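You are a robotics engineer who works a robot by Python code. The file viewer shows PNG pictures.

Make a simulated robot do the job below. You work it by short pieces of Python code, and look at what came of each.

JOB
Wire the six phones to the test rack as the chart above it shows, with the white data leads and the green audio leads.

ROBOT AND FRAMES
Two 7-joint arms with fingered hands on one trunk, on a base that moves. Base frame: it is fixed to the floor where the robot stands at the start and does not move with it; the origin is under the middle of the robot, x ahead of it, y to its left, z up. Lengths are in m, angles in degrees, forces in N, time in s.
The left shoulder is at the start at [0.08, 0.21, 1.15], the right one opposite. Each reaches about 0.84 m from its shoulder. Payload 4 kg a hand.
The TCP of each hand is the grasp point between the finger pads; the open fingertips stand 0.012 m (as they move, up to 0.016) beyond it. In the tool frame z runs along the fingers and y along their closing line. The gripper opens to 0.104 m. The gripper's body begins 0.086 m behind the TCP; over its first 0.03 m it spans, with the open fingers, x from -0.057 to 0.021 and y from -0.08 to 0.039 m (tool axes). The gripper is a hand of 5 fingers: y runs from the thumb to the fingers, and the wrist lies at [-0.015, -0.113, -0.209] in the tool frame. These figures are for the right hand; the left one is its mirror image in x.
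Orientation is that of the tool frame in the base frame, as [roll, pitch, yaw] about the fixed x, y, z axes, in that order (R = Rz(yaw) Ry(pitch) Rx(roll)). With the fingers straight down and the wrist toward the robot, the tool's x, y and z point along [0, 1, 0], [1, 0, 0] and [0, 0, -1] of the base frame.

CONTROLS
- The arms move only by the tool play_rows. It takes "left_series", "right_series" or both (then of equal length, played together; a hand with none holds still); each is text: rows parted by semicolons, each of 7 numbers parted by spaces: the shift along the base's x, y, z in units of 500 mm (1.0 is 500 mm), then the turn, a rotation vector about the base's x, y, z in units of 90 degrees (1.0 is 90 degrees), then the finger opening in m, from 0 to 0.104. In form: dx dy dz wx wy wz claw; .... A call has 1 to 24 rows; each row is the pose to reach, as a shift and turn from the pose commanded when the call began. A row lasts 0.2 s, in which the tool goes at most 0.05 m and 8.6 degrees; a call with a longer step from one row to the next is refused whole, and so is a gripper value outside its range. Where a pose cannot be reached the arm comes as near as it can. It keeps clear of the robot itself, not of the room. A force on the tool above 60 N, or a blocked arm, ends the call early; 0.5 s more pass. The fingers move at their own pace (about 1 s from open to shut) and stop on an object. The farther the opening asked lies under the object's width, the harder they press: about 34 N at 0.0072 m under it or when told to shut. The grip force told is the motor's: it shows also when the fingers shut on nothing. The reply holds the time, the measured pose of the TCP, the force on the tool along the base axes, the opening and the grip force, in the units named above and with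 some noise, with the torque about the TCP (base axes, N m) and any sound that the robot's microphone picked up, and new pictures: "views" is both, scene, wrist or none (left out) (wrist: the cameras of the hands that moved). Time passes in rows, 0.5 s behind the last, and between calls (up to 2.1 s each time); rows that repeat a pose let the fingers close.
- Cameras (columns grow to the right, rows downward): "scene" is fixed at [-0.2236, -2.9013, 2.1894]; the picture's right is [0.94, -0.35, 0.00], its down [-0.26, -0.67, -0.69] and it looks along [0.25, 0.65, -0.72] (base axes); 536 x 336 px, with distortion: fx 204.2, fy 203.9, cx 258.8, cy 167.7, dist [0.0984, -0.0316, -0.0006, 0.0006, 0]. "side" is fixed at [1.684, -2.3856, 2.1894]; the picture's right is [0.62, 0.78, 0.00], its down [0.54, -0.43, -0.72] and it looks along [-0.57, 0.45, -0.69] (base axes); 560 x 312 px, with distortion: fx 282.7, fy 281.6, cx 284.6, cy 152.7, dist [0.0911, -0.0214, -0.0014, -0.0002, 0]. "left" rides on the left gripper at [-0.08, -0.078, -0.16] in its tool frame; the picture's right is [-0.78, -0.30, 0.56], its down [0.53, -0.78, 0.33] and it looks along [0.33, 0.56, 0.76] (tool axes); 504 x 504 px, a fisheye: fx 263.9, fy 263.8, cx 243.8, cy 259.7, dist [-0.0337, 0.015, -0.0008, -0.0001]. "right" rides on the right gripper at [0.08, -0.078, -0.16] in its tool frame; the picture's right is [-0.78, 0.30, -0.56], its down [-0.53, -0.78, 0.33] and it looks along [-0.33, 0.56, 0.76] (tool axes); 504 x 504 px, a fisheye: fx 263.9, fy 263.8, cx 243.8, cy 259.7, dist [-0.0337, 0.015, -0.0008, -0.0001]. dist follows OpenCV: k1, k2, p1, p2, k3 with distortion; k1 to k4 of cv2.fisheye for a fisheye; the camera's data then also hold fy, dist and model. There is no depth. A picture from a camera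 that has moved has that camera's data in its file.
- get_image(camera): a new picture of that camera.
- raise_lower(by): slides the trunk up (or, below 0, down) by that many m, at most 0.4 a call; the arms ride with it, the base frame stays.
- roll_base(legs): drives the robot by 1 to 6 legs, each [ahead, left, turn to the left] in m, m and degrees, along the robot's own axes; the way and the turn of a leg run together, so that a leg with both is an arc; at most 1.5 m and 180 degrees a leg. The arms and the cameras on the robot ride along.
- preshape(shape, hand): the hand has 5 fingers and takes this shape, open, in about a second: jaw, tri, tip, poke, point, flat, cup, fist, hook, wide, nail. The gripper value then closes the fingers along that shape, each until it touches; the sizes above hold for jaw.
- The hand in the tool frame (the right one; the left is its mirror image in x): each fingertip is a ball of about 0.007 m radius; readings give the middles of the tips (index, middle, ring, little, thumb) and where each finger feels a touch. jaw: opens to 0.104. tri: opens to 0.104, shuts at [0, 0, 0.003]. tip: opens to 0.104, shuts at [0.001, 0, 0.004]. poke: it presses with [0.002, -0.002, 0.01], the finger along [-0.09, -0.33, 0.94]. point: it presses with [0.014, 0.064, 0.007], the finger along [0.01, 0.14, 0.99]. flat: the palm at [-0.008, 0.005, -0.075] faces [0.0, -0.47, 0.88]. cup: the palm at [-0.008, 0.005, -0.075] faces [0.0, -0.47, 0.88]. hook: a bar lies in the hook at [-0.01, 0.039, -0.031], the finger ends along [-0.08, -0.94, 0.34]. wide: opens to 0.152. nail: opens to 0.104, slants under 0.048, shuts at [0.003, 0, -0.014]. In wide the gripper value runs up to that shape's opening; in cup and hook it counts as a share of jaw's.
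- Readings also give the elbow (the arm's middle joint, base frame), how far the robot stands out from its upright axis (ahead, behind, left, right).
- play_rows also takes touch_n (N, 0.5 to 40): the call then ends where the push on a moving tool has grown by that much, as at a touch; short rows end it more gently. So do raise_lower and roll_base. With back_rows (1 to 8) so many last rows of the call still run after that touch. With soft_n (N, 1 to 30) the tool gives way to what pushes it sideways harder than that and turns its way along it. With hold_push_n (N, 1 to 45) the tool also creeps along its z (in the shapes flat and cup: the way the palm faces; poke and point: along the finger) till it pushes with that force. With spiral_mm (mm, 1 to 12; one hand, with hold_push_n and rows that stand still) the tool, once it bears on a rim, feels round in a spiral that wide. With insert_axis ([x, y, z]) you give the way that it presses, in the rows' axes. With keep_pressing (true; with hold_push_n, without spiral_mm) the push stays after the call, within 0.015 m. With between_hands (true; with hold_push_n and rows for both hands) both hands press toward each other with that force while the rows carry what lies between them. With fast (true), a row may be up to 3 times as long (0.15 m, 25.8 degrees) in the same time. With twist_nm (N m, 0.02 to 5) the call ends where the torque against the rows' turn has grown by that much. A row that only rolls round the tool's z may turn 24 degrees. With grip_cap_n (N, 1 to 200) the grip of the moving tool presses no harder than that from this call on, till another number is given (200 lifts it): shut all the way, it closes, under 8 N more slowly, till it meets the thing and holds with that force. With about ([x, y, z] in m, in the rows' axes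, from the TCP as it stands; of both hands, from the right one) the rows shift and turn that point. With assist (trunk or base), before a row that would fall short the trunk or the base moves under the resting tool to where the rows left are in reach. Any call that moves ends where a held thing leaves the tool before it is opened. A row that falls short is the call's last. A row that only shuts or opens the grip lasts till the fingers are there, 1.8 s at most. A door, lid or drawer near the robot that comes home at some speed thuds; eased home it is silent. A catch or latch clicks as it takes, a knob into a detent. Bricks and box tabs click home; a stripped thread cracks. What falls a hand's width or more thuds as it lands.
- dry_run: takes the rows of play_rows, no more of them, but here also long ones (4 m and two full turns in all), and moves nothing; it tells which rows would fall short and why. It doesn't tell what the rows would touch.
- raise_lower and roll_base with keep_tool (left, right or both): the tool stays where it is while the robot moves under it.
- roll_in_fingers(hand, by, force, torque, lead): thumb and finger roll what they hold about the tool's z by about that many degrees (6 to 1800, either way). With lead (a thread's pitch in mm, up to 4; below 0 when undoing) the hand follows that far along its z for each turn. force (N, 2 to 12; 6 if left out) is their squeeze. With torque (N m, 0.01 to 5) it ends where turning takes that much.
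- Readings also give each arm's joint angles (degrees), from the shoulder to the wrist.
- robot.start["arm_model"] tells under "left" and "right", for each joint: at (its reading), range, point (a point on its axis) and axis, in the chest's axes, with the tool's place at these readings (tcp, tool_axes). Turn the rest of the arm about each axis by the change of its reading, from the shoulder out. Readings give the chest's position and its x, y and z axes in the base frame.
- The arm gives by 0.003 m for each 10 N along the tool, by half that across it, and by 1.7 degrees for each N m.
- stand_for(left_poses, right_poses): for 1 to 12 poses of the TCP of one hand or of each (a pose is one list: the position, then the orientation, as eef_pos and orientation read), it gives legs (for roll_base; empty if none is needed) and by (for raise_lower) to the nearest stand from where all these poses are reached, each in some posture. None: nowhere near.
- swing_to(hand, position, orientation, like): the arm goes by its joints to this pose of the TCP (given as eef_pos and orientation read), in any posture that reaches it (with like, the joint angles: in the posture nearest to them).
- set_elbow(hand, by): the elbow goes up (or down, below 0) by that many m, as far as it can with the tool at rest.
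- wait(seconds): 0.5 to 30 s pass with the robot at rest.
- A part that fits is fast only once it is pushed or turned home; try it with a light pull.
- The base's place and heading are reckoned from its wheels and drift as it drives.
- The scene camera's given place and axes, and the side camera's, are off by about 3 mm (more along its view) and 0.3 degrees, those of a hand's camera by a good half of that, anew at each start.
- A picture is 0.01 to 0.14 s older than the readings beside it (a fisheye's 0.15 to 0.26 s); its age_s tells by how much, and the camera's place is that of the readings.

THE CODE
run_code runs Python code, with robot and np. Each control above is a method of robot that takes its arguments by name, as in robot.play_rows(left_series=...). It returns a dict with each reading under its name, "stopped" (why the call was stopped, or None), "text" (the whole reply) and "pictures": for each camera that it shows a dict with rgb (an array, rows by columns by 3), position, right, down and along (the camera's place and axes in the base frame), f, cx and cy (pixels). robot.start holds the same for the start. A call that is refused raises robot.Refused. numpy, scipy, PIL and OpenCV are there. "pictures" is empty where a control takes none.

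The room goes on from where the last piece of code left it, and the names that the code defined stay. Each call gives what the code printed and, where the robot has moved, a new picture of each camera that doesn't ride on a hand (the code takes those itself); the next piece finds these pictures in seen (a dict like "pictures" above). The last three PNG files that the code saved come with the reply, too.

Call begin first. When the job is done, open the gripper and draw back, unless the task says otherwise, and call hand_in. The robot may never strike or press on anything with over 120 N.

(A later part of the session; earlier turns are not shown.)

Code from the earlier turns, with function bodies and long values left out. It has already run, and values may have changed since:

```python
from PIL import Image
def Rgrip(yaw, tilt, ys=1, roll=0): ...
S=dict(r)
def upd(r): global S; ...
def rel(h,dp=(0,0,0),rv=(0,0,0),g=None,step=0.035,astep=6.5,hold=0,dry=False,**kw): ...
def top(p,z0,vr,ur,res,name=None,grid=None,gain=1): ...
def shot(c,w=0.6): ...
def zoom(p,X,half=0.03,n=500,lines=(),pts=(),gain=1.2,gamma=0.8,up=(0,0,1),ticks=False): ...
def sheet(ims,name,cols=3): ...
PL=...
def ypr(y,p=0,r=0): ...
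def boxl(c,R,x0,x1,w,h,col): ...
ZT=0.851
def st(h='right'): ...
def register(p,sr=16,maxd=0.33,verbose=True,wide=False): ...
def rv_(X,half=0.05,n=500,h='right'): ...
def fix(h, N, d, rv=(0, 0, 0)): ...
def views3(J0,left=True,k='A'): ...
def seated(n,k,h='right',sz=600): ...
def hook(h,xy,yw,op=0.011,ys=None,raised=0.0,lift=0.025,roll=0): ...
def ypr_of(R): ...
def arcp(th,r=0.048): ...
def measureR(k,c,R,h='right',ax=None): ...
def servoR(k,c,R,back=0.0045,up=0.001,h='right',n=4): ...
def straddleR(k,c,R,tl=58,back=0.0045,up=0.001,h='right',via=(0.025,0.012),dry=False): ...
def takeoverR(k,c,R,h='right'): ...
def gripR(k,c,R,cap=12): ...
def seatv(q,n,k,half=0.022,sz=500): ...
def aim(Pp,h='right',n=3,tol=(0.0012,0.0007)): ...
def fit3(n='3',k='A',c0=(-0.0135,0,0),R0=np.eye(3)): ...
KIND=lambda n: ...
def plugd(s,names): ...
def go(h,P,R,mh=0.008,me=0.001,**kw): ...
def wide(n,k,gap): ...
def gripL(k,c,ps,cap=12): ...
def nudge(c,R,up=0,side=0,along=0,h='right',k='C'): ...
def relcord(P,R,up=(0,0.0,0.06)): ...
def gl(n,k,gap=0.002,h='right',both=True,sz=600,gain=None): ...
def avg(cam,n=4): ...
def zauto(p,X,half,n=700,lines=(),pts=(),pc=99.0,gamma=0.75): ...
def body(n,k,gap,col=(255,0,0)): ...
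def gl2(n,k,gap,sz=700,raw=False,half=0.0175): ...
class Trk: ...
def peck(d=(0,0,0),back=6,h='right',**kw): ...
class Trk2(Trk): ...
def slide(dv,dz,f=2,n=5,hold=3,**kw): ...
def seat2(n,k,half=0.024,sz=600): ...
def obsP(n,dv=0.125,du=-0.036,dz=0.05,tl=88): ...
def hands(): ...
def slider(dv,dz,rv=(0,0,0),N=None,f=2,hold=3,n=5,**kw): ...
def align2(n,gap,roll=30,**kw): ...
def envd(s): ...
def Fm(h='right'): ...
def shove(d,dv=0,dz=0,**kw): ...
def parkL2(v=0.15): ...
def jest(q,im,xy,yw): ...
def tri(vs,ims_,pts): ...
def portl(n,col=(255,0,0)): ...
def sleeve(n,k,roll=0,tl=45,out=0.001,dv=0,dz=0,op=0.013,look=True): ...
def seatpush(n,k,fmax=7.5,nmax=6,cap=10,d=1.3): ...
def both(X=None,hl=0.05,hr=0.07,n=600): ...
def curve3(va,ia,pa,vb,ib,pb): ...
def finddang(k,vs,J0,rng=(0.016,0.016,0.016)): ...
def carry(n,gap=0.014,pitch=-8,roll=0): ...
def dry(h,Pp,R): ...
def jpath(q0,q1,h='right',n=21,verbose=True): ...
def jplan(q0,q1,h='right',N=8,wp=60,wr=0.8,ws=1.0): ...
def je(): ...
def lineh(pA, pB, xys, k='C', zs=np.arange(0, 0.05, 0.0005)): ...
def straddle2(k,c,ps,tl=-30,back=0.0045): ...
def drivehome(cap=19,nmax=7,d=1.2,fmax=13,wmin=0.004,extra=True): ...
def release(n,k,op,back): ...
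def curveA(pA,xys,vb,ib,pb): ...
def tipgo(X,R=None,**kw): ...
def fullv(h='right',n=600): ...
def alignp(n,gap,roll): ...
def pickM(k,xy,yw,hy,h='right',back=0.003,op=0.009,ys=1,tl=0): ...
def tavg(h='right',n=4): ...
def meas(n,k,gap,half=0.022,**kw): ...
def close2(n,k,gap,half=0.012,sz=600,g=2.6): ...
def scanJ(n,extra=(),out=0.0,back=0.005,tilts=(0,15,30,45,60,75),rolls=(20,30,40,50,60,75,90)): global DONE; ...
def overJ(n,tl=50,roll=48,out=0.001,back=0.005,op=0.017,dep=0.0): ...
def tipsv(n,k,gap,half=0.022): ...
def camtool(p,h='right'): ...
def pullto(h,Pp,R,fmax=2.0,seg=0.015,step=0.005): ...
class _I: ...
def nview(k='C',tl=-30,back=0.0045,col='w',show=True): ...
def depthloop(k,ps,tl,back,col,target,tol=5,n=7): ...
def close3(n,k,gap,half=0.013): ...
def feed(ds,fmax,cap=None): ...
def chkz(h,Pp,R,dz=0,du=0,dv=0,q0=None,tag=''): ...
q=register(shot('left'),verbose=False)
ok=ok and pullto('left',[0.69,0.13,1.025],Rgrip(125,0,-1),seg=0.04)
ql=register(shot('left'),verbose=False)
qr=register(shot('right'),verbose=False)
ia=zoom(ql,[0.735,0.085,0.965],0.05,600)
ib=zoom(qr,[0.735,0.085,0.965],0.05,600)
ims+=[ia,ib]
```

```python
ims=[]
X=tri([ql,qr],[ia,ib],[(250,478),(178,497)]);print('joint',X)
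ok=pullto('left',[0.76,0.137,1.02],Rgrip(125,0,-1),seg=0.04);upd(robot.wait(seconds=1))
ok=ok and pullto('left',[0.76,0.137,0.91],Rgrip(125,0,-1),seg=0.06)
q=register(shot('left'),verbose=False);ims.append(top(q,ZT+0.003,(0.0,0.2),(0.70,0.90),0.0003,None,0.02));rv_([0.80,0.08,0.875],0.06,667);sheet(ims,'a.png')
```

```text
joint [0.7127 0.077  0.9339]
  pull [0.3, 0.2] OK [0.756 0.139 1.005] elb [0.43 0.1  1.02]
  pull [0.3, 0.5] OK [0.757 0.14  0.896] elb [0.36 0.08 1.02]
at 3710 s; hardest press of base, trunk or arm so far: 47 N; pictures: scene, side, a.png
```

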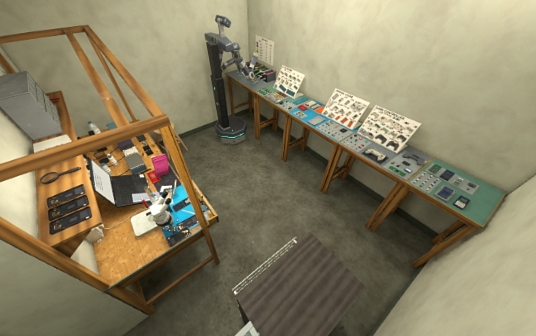

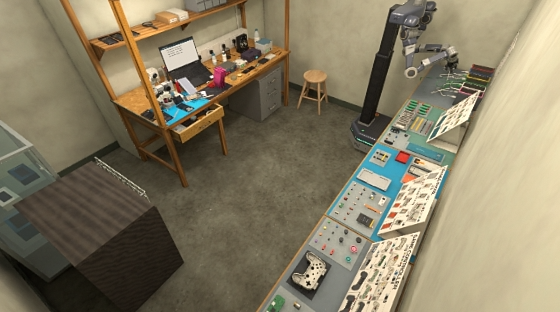

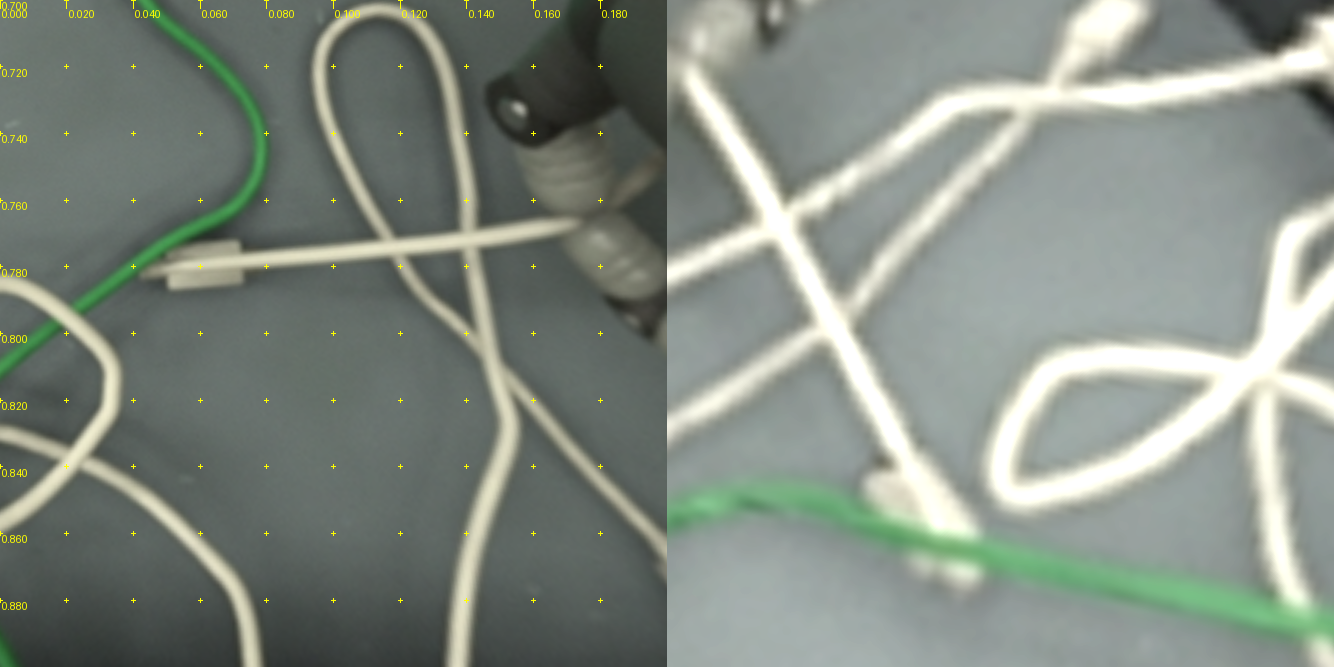

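```python
import inspect
names=[k for k,v in globals().items() if inspect.isfunction(v) and v.__module__ in (None,'__main__',globals().get('__name__'))]
ims=[]
pl=register(shot('left'),verbose=False);pr=register(shot('right'),verbose=False)
print(pl['ok'],pr['ok'])
ims.append(Image.fromarray(pl['rgb']).resize((800,800),Image.LANCZOS));ims.append(Image.fromarray(pr['rgb']).resize((800,800),Image.LANCZOS))
sheet(ims,'a.png',2)
st('left');st('right')
```

```text
True True
  p [0.757  0.1396 0.8959] F [ 0.2  0.2 -0. ] w 0.0 gf 6.1 tips [-0.0042, 0.0037, -0.0129] [-0.002, -0.01, -0.0139] touch None
  p [ 0.7876 -0.1477  1.0287] F [-0.2 -0.2 -0.2] w 0.031 gf 0.0 tips [0.0016, 0.0221, -0.0139] [0.002, -0.0222, -0.0154] touch None
at 3712 s; hardest press of base, trunk or arm so far: 47 N; pictures: scene, side, a.png
```

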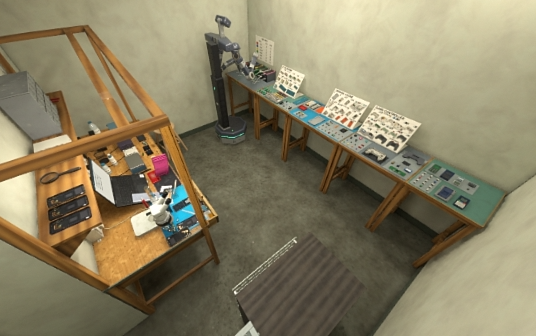

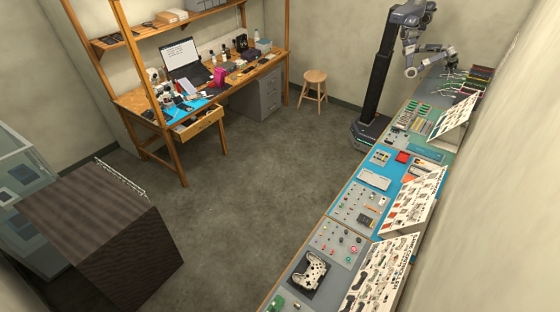

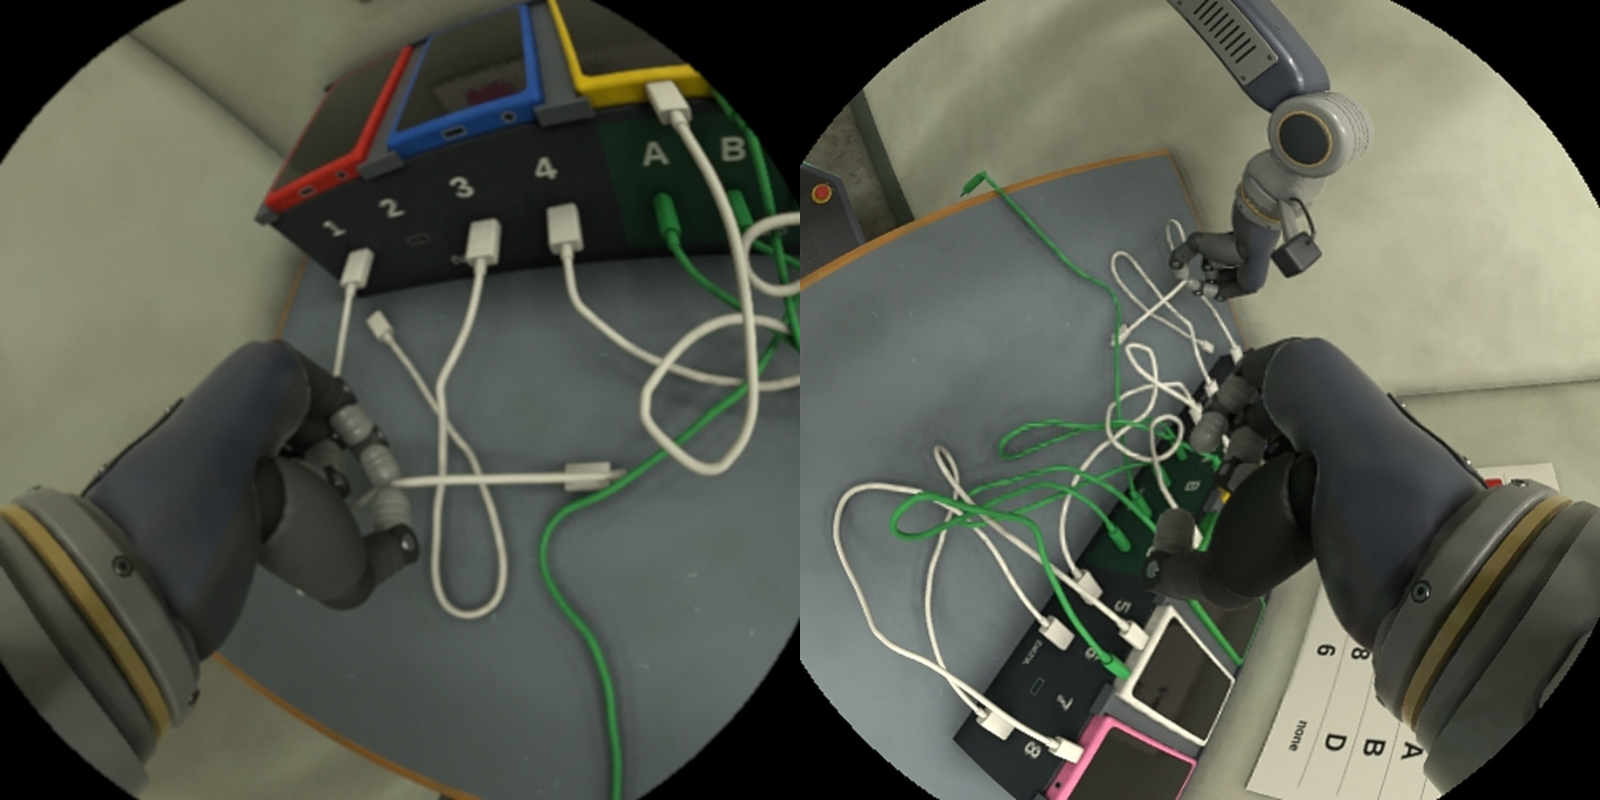

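```python
ims=[]
X=np.array([0.78,0.055,0.858])
ims.append(zoom(pl,X,0.05,700,gain=1.2));ims.append(zoom(pr,X,0.07,700,gain=1.2,up=(1,0,0)))
sheet(ims,'a.png',2)
top(pl,0.853,(0.30,-0.08),(0.92,0.58),0.0004,'b.png',grid=0.05,gain=1.3)
```

```text
at 3712 s; hardest press of base, trunk or arm so far: 47 N; pictures: a.png, b.png
```

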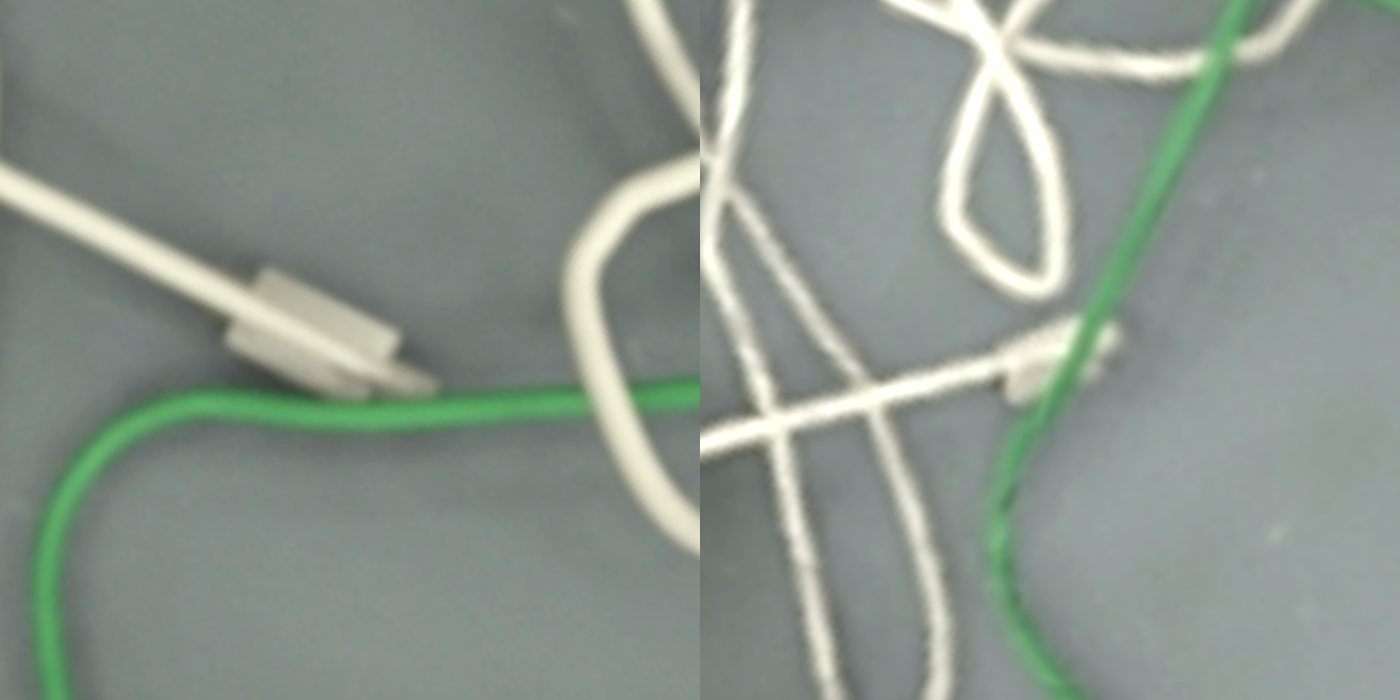

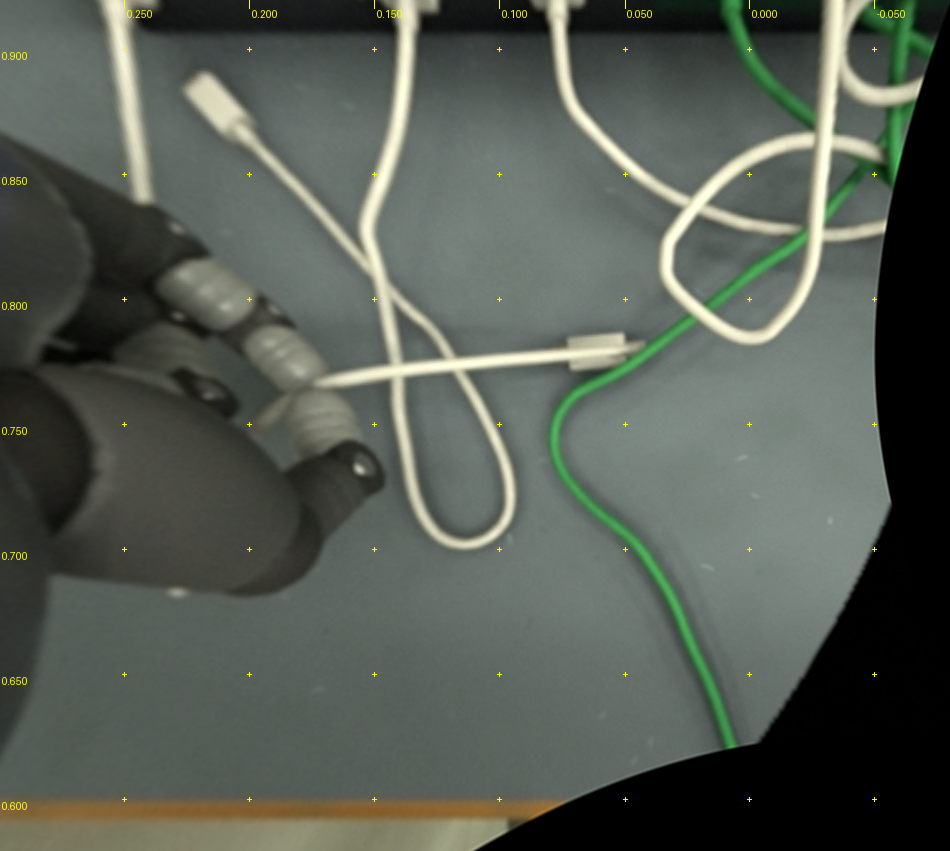

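```python
ims=[]
pullto('left',[0.80,0.147,0.918],Rgrip(125,0,-1),seg=0.02)
pl=register(shot('left'),verbose=False);pr=register(shot('right'),verbose=False)
X=np.array([0.80,0.065,0.858])
ims.append(zoom(pl,X,0.05,700,gain=1.2));ims.append(zoom(pr,X,0.07,700,gain=1.2,up=(1,0,0)))
sheet(ims,'a.png',2)
top(pl,0.853,(0.25,-0.05),(0.92,0.68),0.0004,'b.png',grid=0.05,gain=1.3)
```

```text
pull [0.3, 0.5, 0.1] OK [0.797 0.149 0.902] elb [0.41 0.09 1.02]
at 3717 s; hardest press of base, trunk or arm so far: 47 N; pictures: scene, side, a.png, b.png
```

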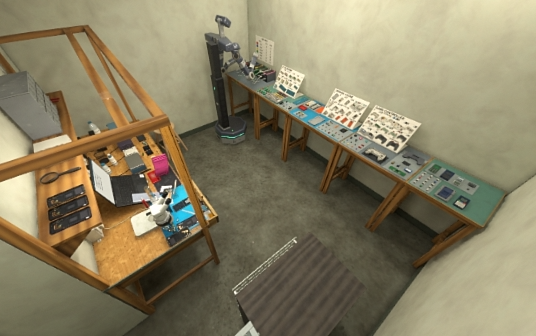

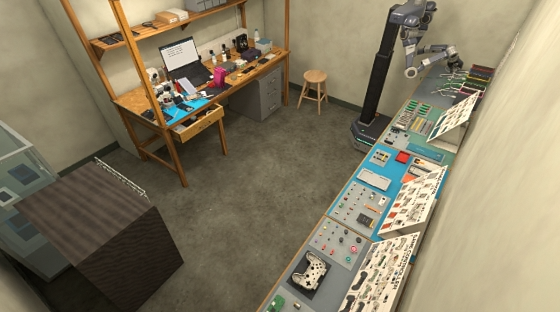

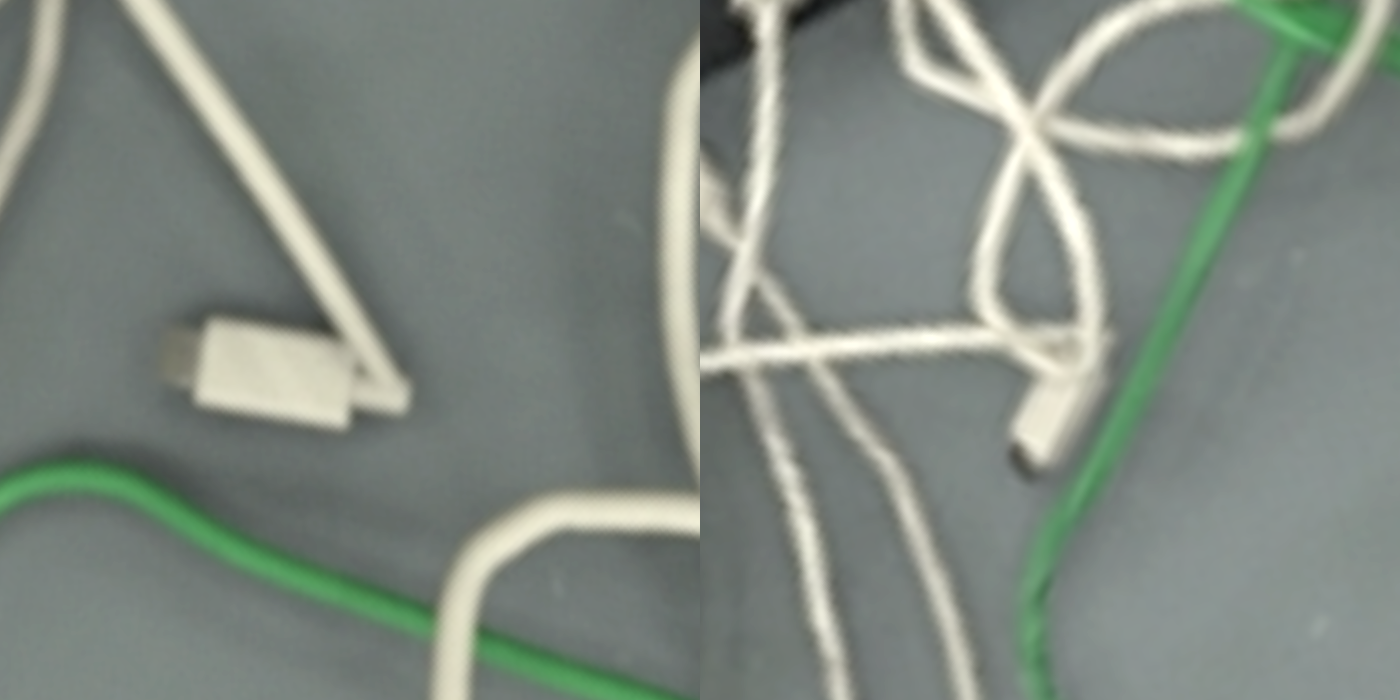

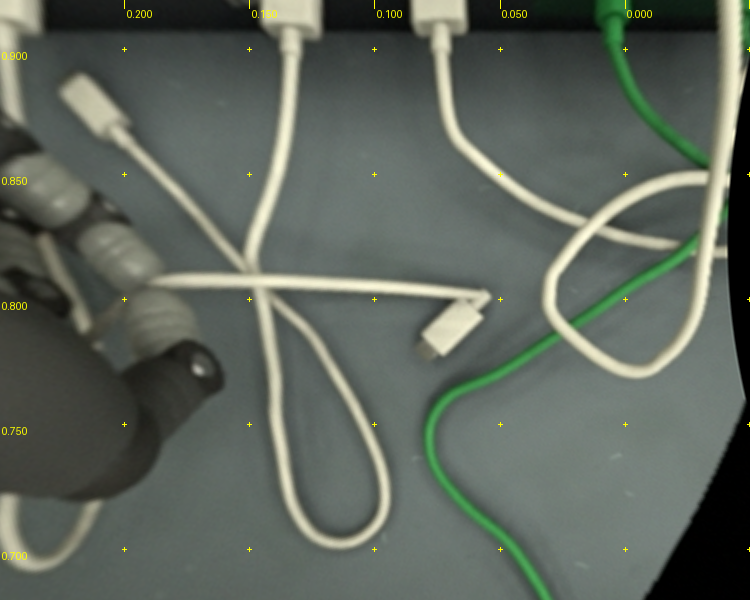

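```python
ims=[]
def lk(X,half=0.05,n=600):
    p=register(shot('left',0.5),verbose=False);ims.append(zoom(p,X,half,n,gain=1.2,up=(1,0,0),pts=[X]));return p
pullto('left',[0.796,0.137,0.933],Rgrip(125,0,-1),seg=0.02);lk([0.80,0.06,0.858])
pullto('left',[0.792,0.128,0.948],Rgrip(125,0,-1),seg=0.02);pl=lk([0.80,0.06,0.858])
sheet(ims,'a.png',2)
```

```text
pull [0.5] OK [0.795 0.142 0.918] elb [0.41 0.09 1.02]
  pull [0.4] OK [0.789 0.129 0.932] elb [0.41 0.09 1.02]
at 3721 s; hardest press of base, trunk or arm so far: 47 N; pictures: scene, side, a.png
```

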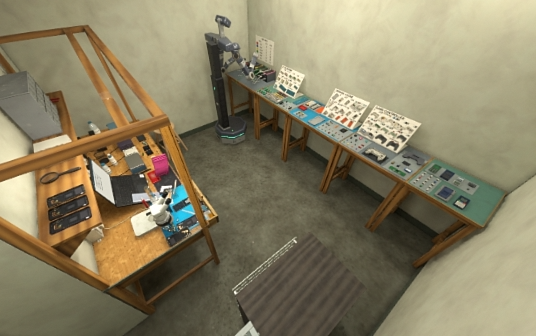

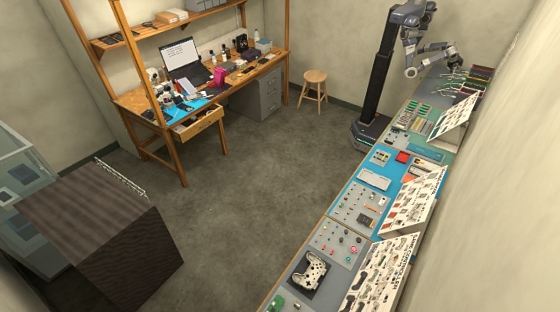

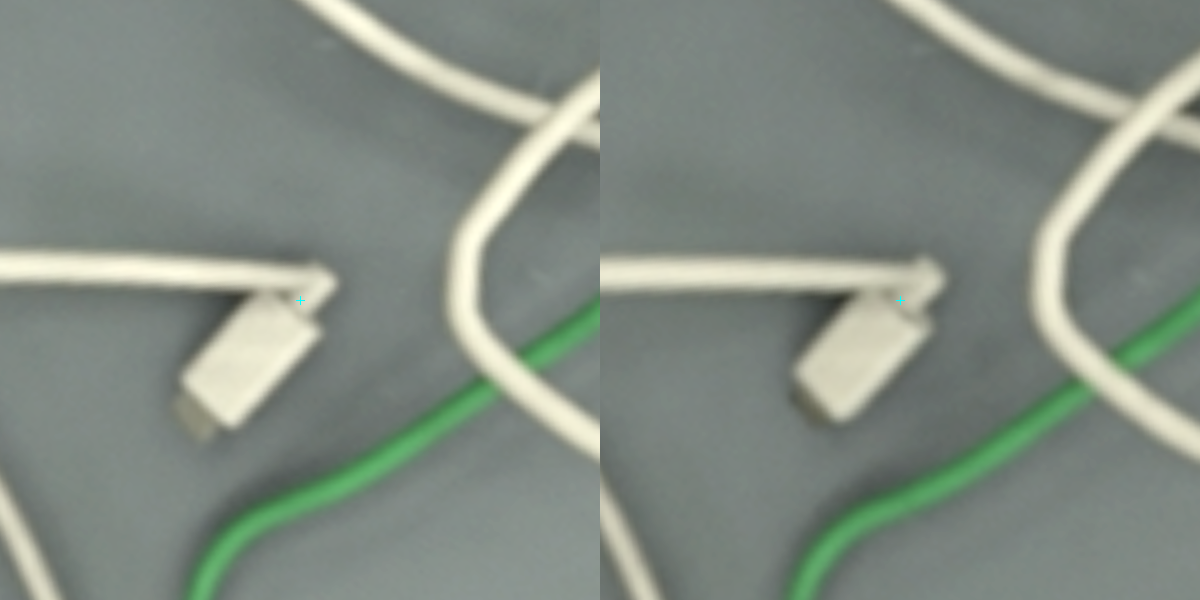

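```python
ims=[]
pullto('left',[0.800,0.140,0.948],Rgrip(125,0,-1),seg=0.02);pl=lk([0.80,0.06,0.858])
pr=register(shot('right'),verbose=False);ims.append(zoom(pr,[0.80,0.06,0.865],0.05,600))
sheet(ims,'a.png',2)
```

```text
pull [0.5] OK [0.797 0.142 0.933] elb [0.42 0.1  1.02]
at 3723 s; hardest press of base, trunk or arm so far: 47 N; pictures: scene, side, a.png
```

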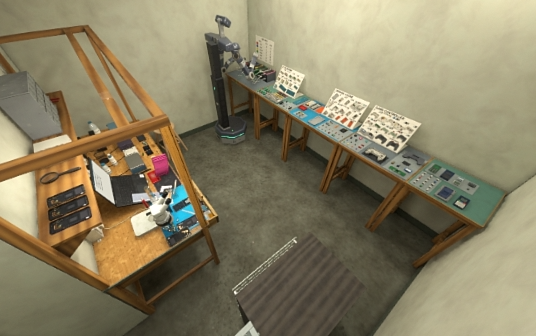

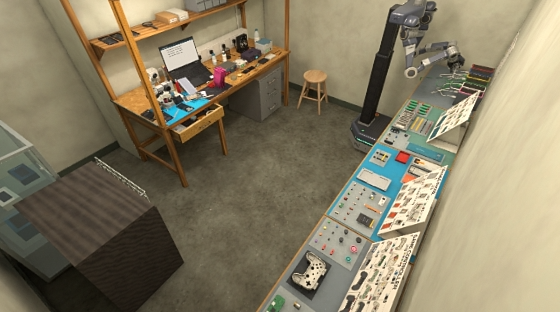

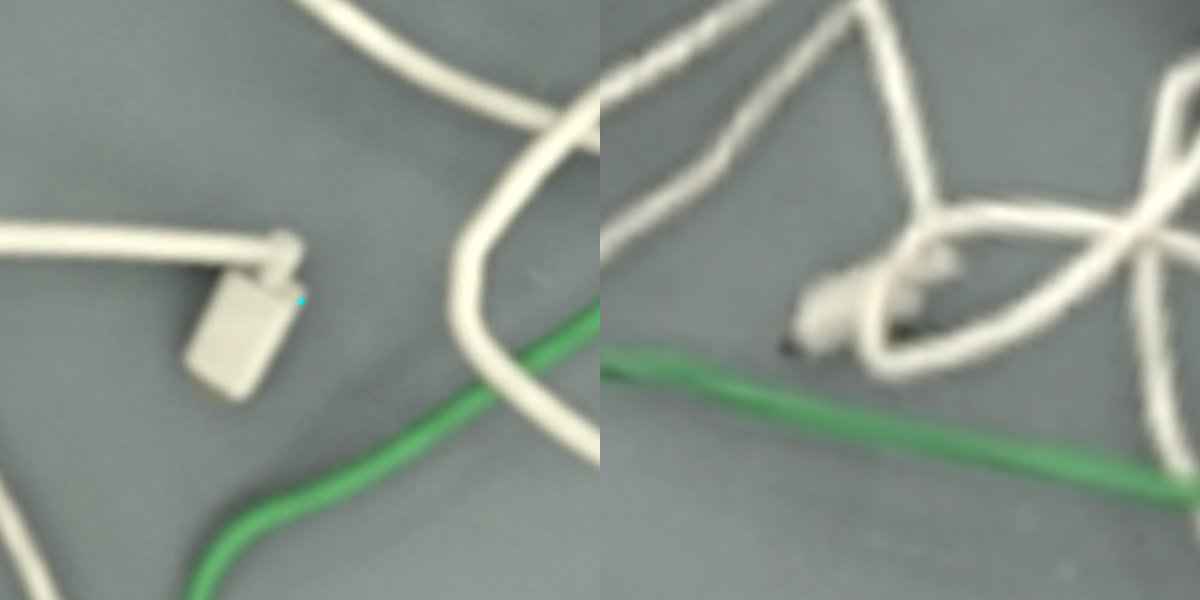

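```python
ims=[]
pullto('left',[0.797,0.141,0.962],Rgrip(125,0,-1),seg=0.02);pl=lk([0.80,0.065,0.865])
pullto('left',[0.792,0.139,0.976],Rgrip(125,0,-1),seg=0.02);pl=lk([0.80,0.065,0.87])
pullto('left',[0.790,0.137,0.995],Rgrip(125,0,-1),seg=0.02);pl=lk([0.80,0.07,0.885])
pr=register(shot('right'),verbose=False);ims.append(zoom(pr,[0.80,0.07,0.885],0.05,600))
sheet(ims,'a.png',2)
```

```text
pull [0.3] OK [0.795 0.144 0.947] elb [0.42 0.09 1.02]
  pull [0.3] OK [0.788 0.141 0.961] elb [0.43 0.09 1.02]
  pull [0.4] OK [0.788 0.139 0.98 ] elb [0.44 0.1  1.02]
at 3729 s; hardest press of base, trunk or arm so far: 47 N; pictures: scene, side, a.png
```

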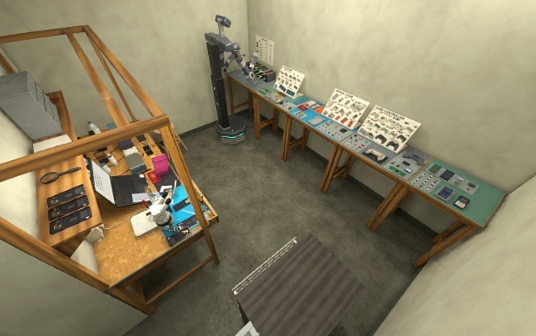

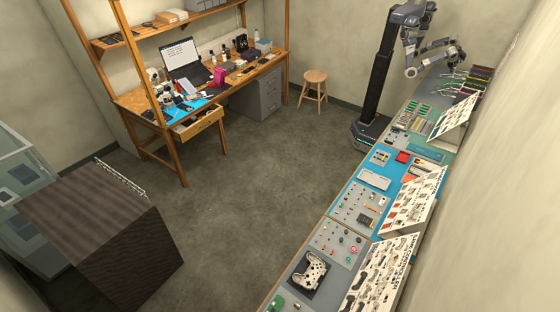

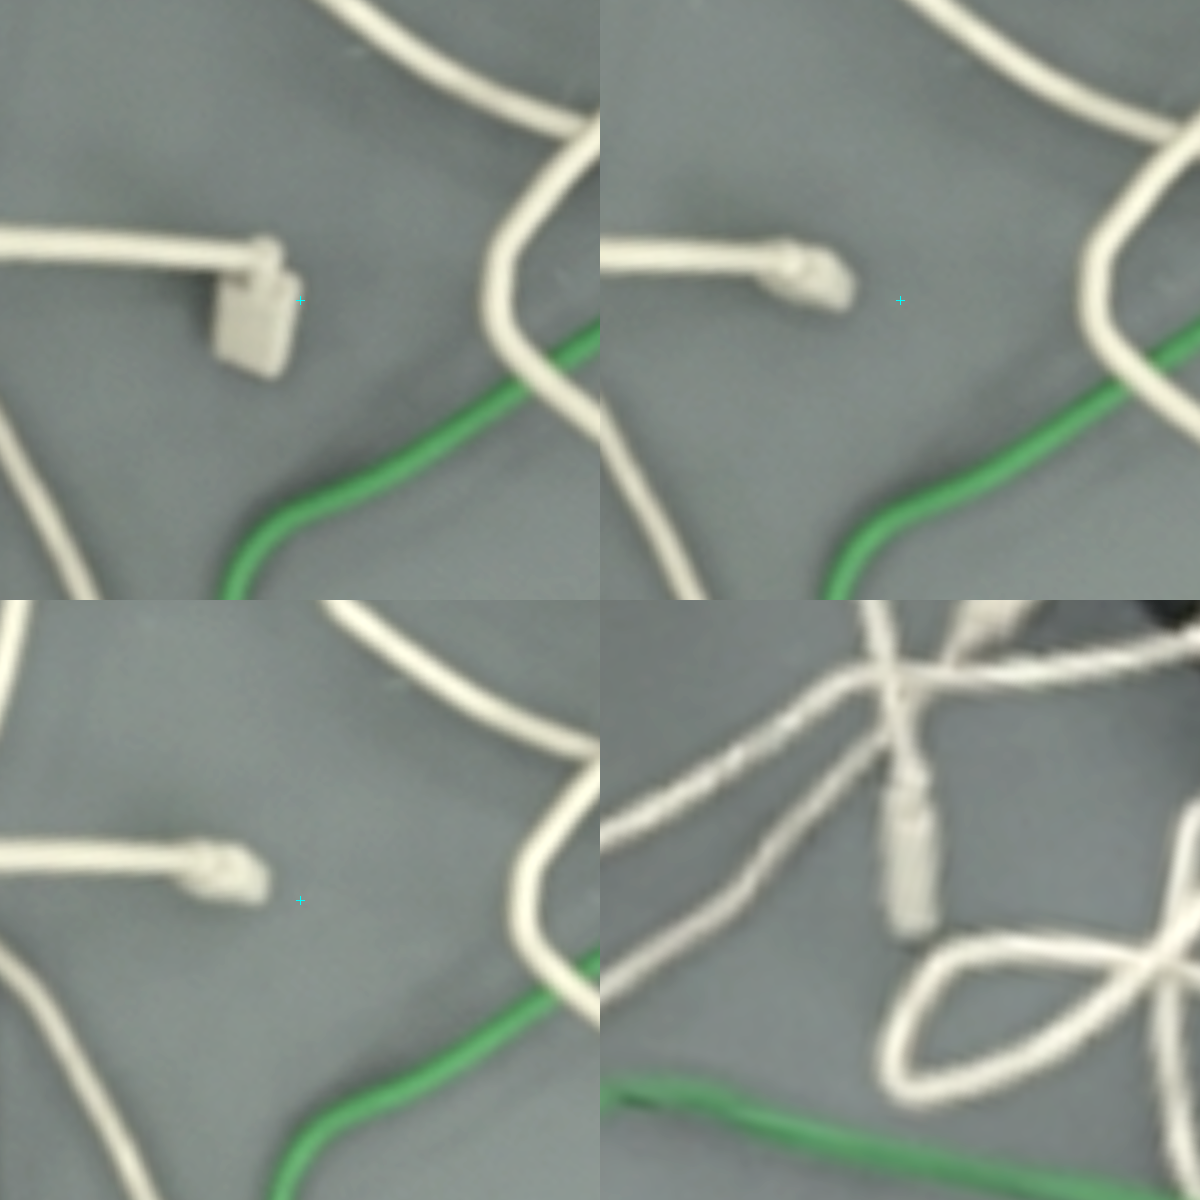

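```python
ims=[]
pullto('left',[0.785,0.137,1.02],Rgrip(125,0,-1),seg=0.03)
pullto('left',[0.69,0.13,1.025],Rgrip(125,0,-1),seg=0.03)
pl=register(shot('left',1.0),verbose=False);pr=register(shot('right'),verbose=False)
X=np.array([0.705,0.075,0.935])
ims.append(zoom(pl,X,0.05,600,up=(1,0,0),pts=[X]));ims.append(zoom(pr,X,0.05,600,pts=[X]))
sheet(ims,'a.png',2)
```

```text
pull [0.4] OK [0.784 0.141 1.006] elb [0.45 0.1  1.02]
  pull [0.3, 0.7, 0.4, 0.4] OK [0.688 0.131 1.008] elb [0.36 0.09 1.02]
at 3740 s; hardest press of base, trunk or arm so far: 47 N; pictures: scene, side, a.png
```

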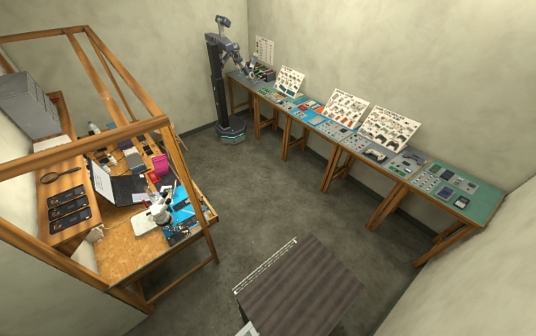

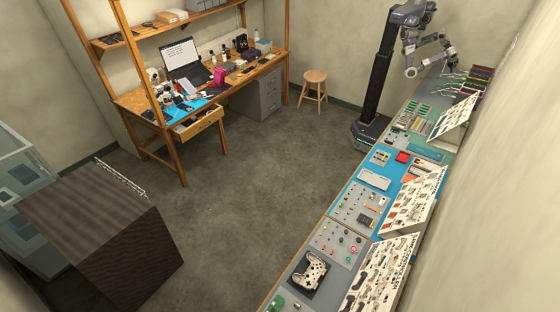

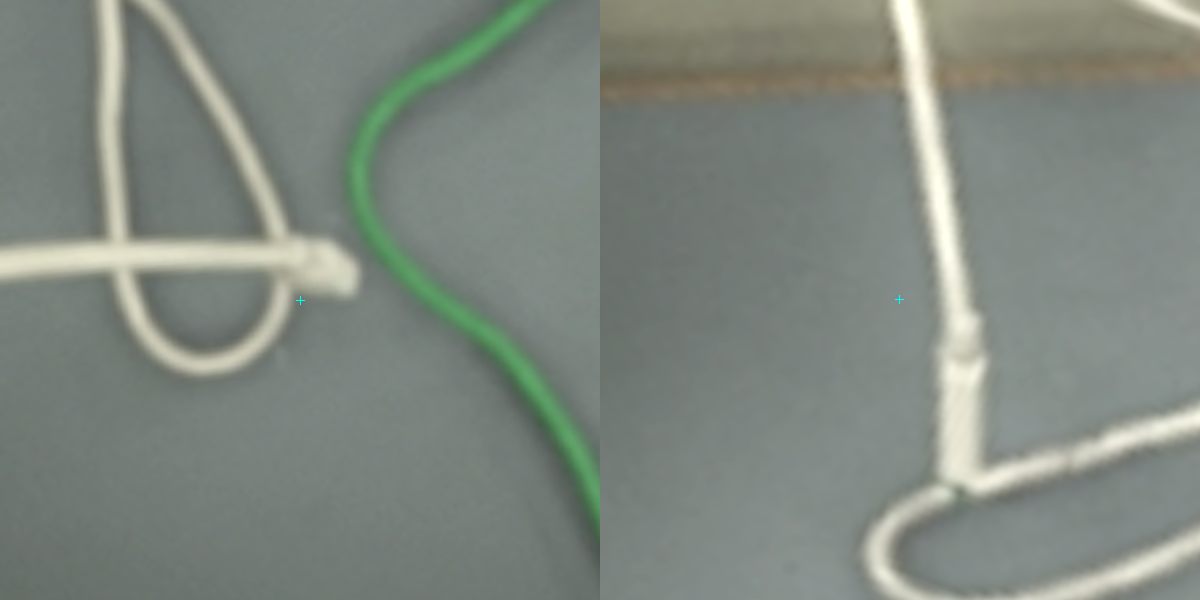

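```python
X=tri([pl,pr],ims,[(318,256),(362,322)]);print(X)
ims=[]
vs=views3(X,left=False)
c,ps=finddang('C',vs,X,(.008,.008,.01))
sheet(ims,'a.png',2)
```

```text
[0.7141 0.0727 0.9314]
  reg [False, False]
  search [(59.5, 0), (55.0, -30), (54.8, 15), (53.9, -15)]
  dang [0.7137 0.0758 0.9121] psi -6.8 axis [-0.01   0.003 -1.   ] inl 153 / 173
at 3745 s; hardest press of base, trunk or arm so far: 47 N; pictures: scene, side, a.png
```

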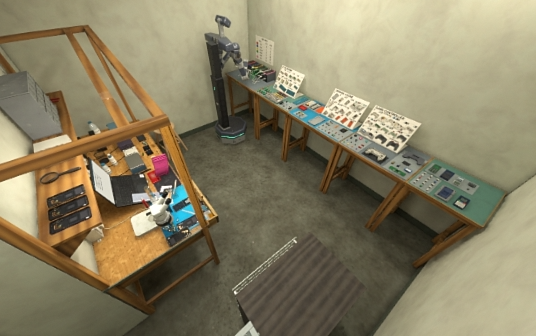

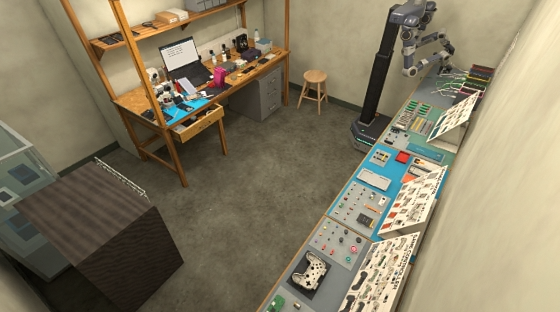

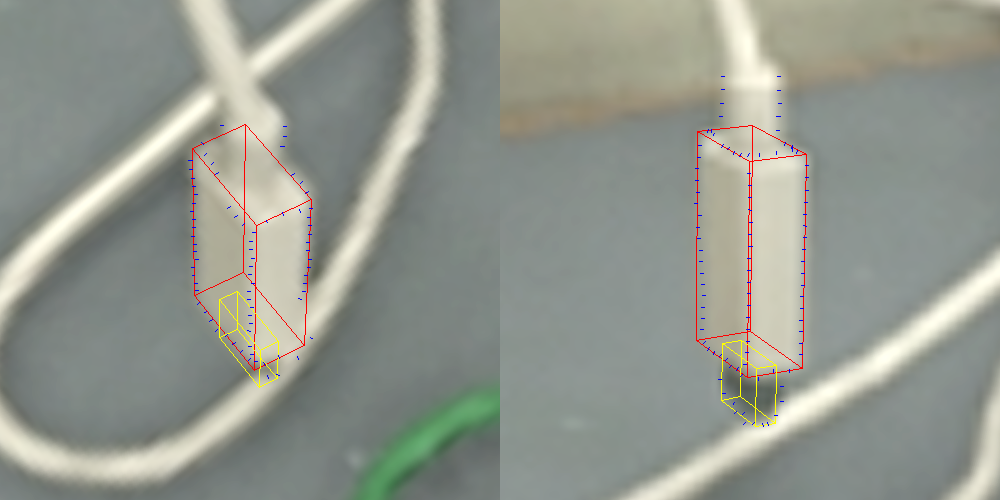

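```python
ims=[]
ps=-8.0
chkz('right',c+[0,0,0.0045],Rgrip(ps,-30,1))
p=straddle2('C',c,ps)
rel('right',-ypr(ps)[:,0]*0.0036,step=0.002,hold=2)
nview('C',-30,0.0045,'w')
sheet(ims,'a.png',2)
```

```text
right e 0.0 m 39 [-20.  48. -44.  41.  78. -69. -38.] elb [ 0.61 -0.28  1.11] {}
  p [0.7125 0.0754 0.9038] F [ 0.2 -0.1 -0. ] w 0.0168 gf 0.1 tips [0.0034, 0.0164, -0.0127] [0.0018, -0.0168, -0.0146] touch None
  hands 0.051
  plug x 277 100
at 3753 s; hardest press of base, trunk or arm so far: 47 N; pictures: scene, side, a.png
```

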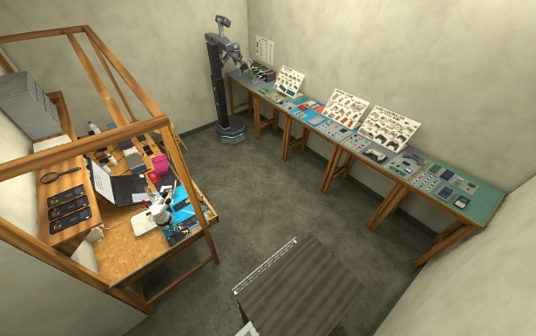

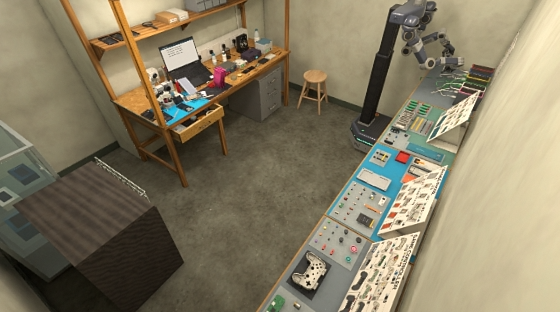

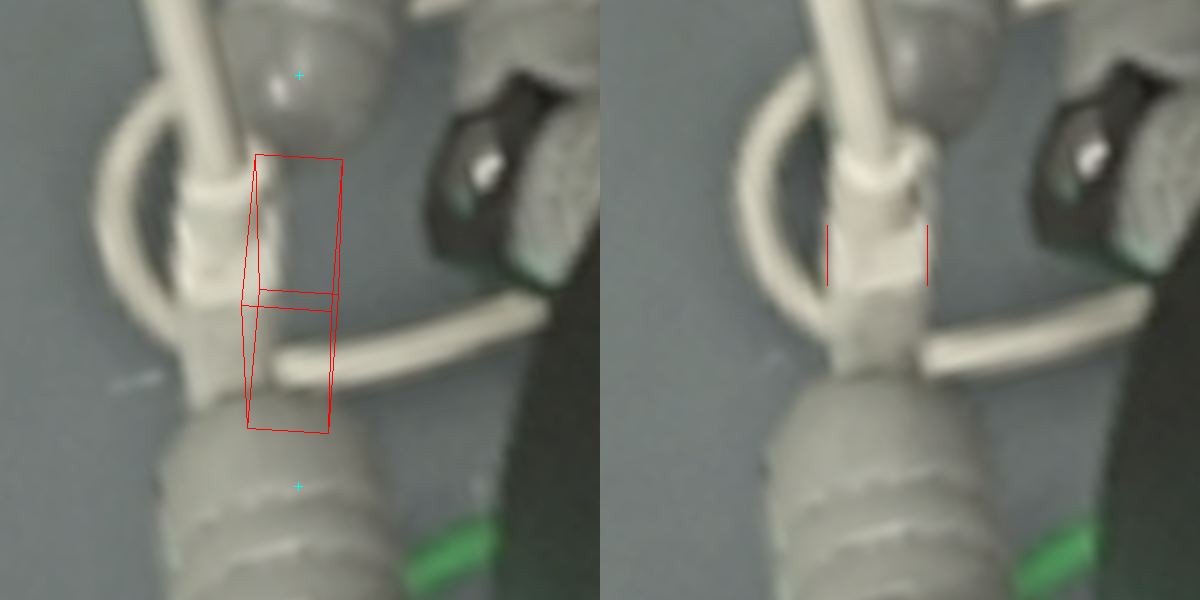

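```python
ims=[]
depthloop('C',ps,-30,0.0045,'w',286)
pl=register(avg('left',3),verbose=False) if False else register(shot('left',0.6),verbose=False)
ims.append(zoom(pl,c+[0,0,0.01],0.022,600,up=(1,0,0),gain=1.1,lines=boxl(c,ypr(ps,90,0),-PL['C']['L']/2,PL['C']['L']/2,PL['C']['W'],PL['C']['H'],(255,0,0))))
ims.append(zoom(pl,c+[0,0,0.01],0.022,600,up=(1,0,0),gain=1.1))
print(pl['position'],pl['ok'])
sheet(ims,'a.png',3)
```

```text
plug x 291 100
[0.673  0.0227 1.1668] False
at 3754 s; hardest press of base, trunk or arm so far: 47 N; pictures: scene, side, a.png
```

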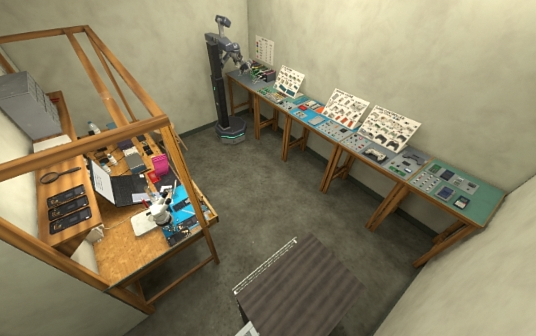

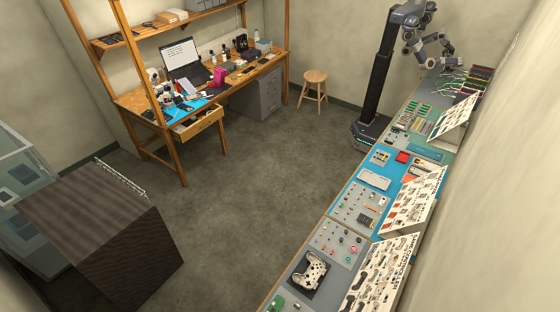

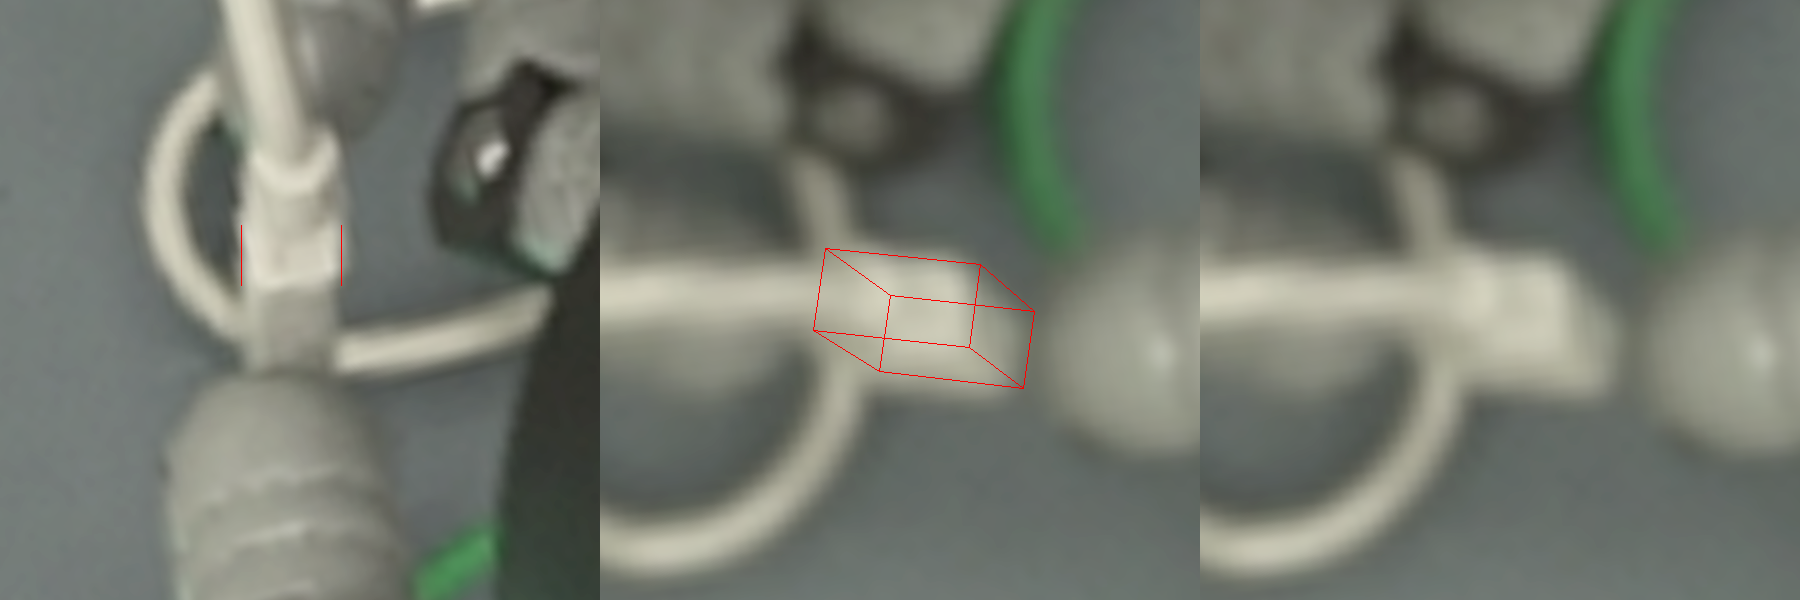

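```python
ims=[]
fix('right',c,(0,0,0),(0,0,7));ps=-1.0
depthloop('C',ps,-30,0.0045,'w',286)
gripL('C',c,ps,10)
nview('C',-30,0.0045,'w')
sheet(ims,'a.png',2)
```

```text
plug x 288 100
  p [0.708  0.0764 0.9027] F [0.  0.2 0.3] w 0.0078 gf 5.2 tips [0.0044, 0.0103, -0.0132] [0.0029, -0.0127, -0.0153] touch [[0.0036, 0.0062, -0.0133], None, None, None, [0.0017, -0.0075, -0.0136]]
  p [0.708  0.0764 0.9027] F [-0.5  0.2 -0.1] w 0.0072 gf 9.5 tips [0.0046, 0.0097, -0.014] [0.0029, -0.0127, -0.0153] touch [[0.0034, 0.0062, -0.011], None, None, None, [0.0027, -0.007, -0.0119]]
  in tool [  2.2  -0.9 -10.3]
  plug x 277 100
at 3760 s; hardest press of base, trunk or arm so far: 47 N; pictures: scene, side, a.png
```

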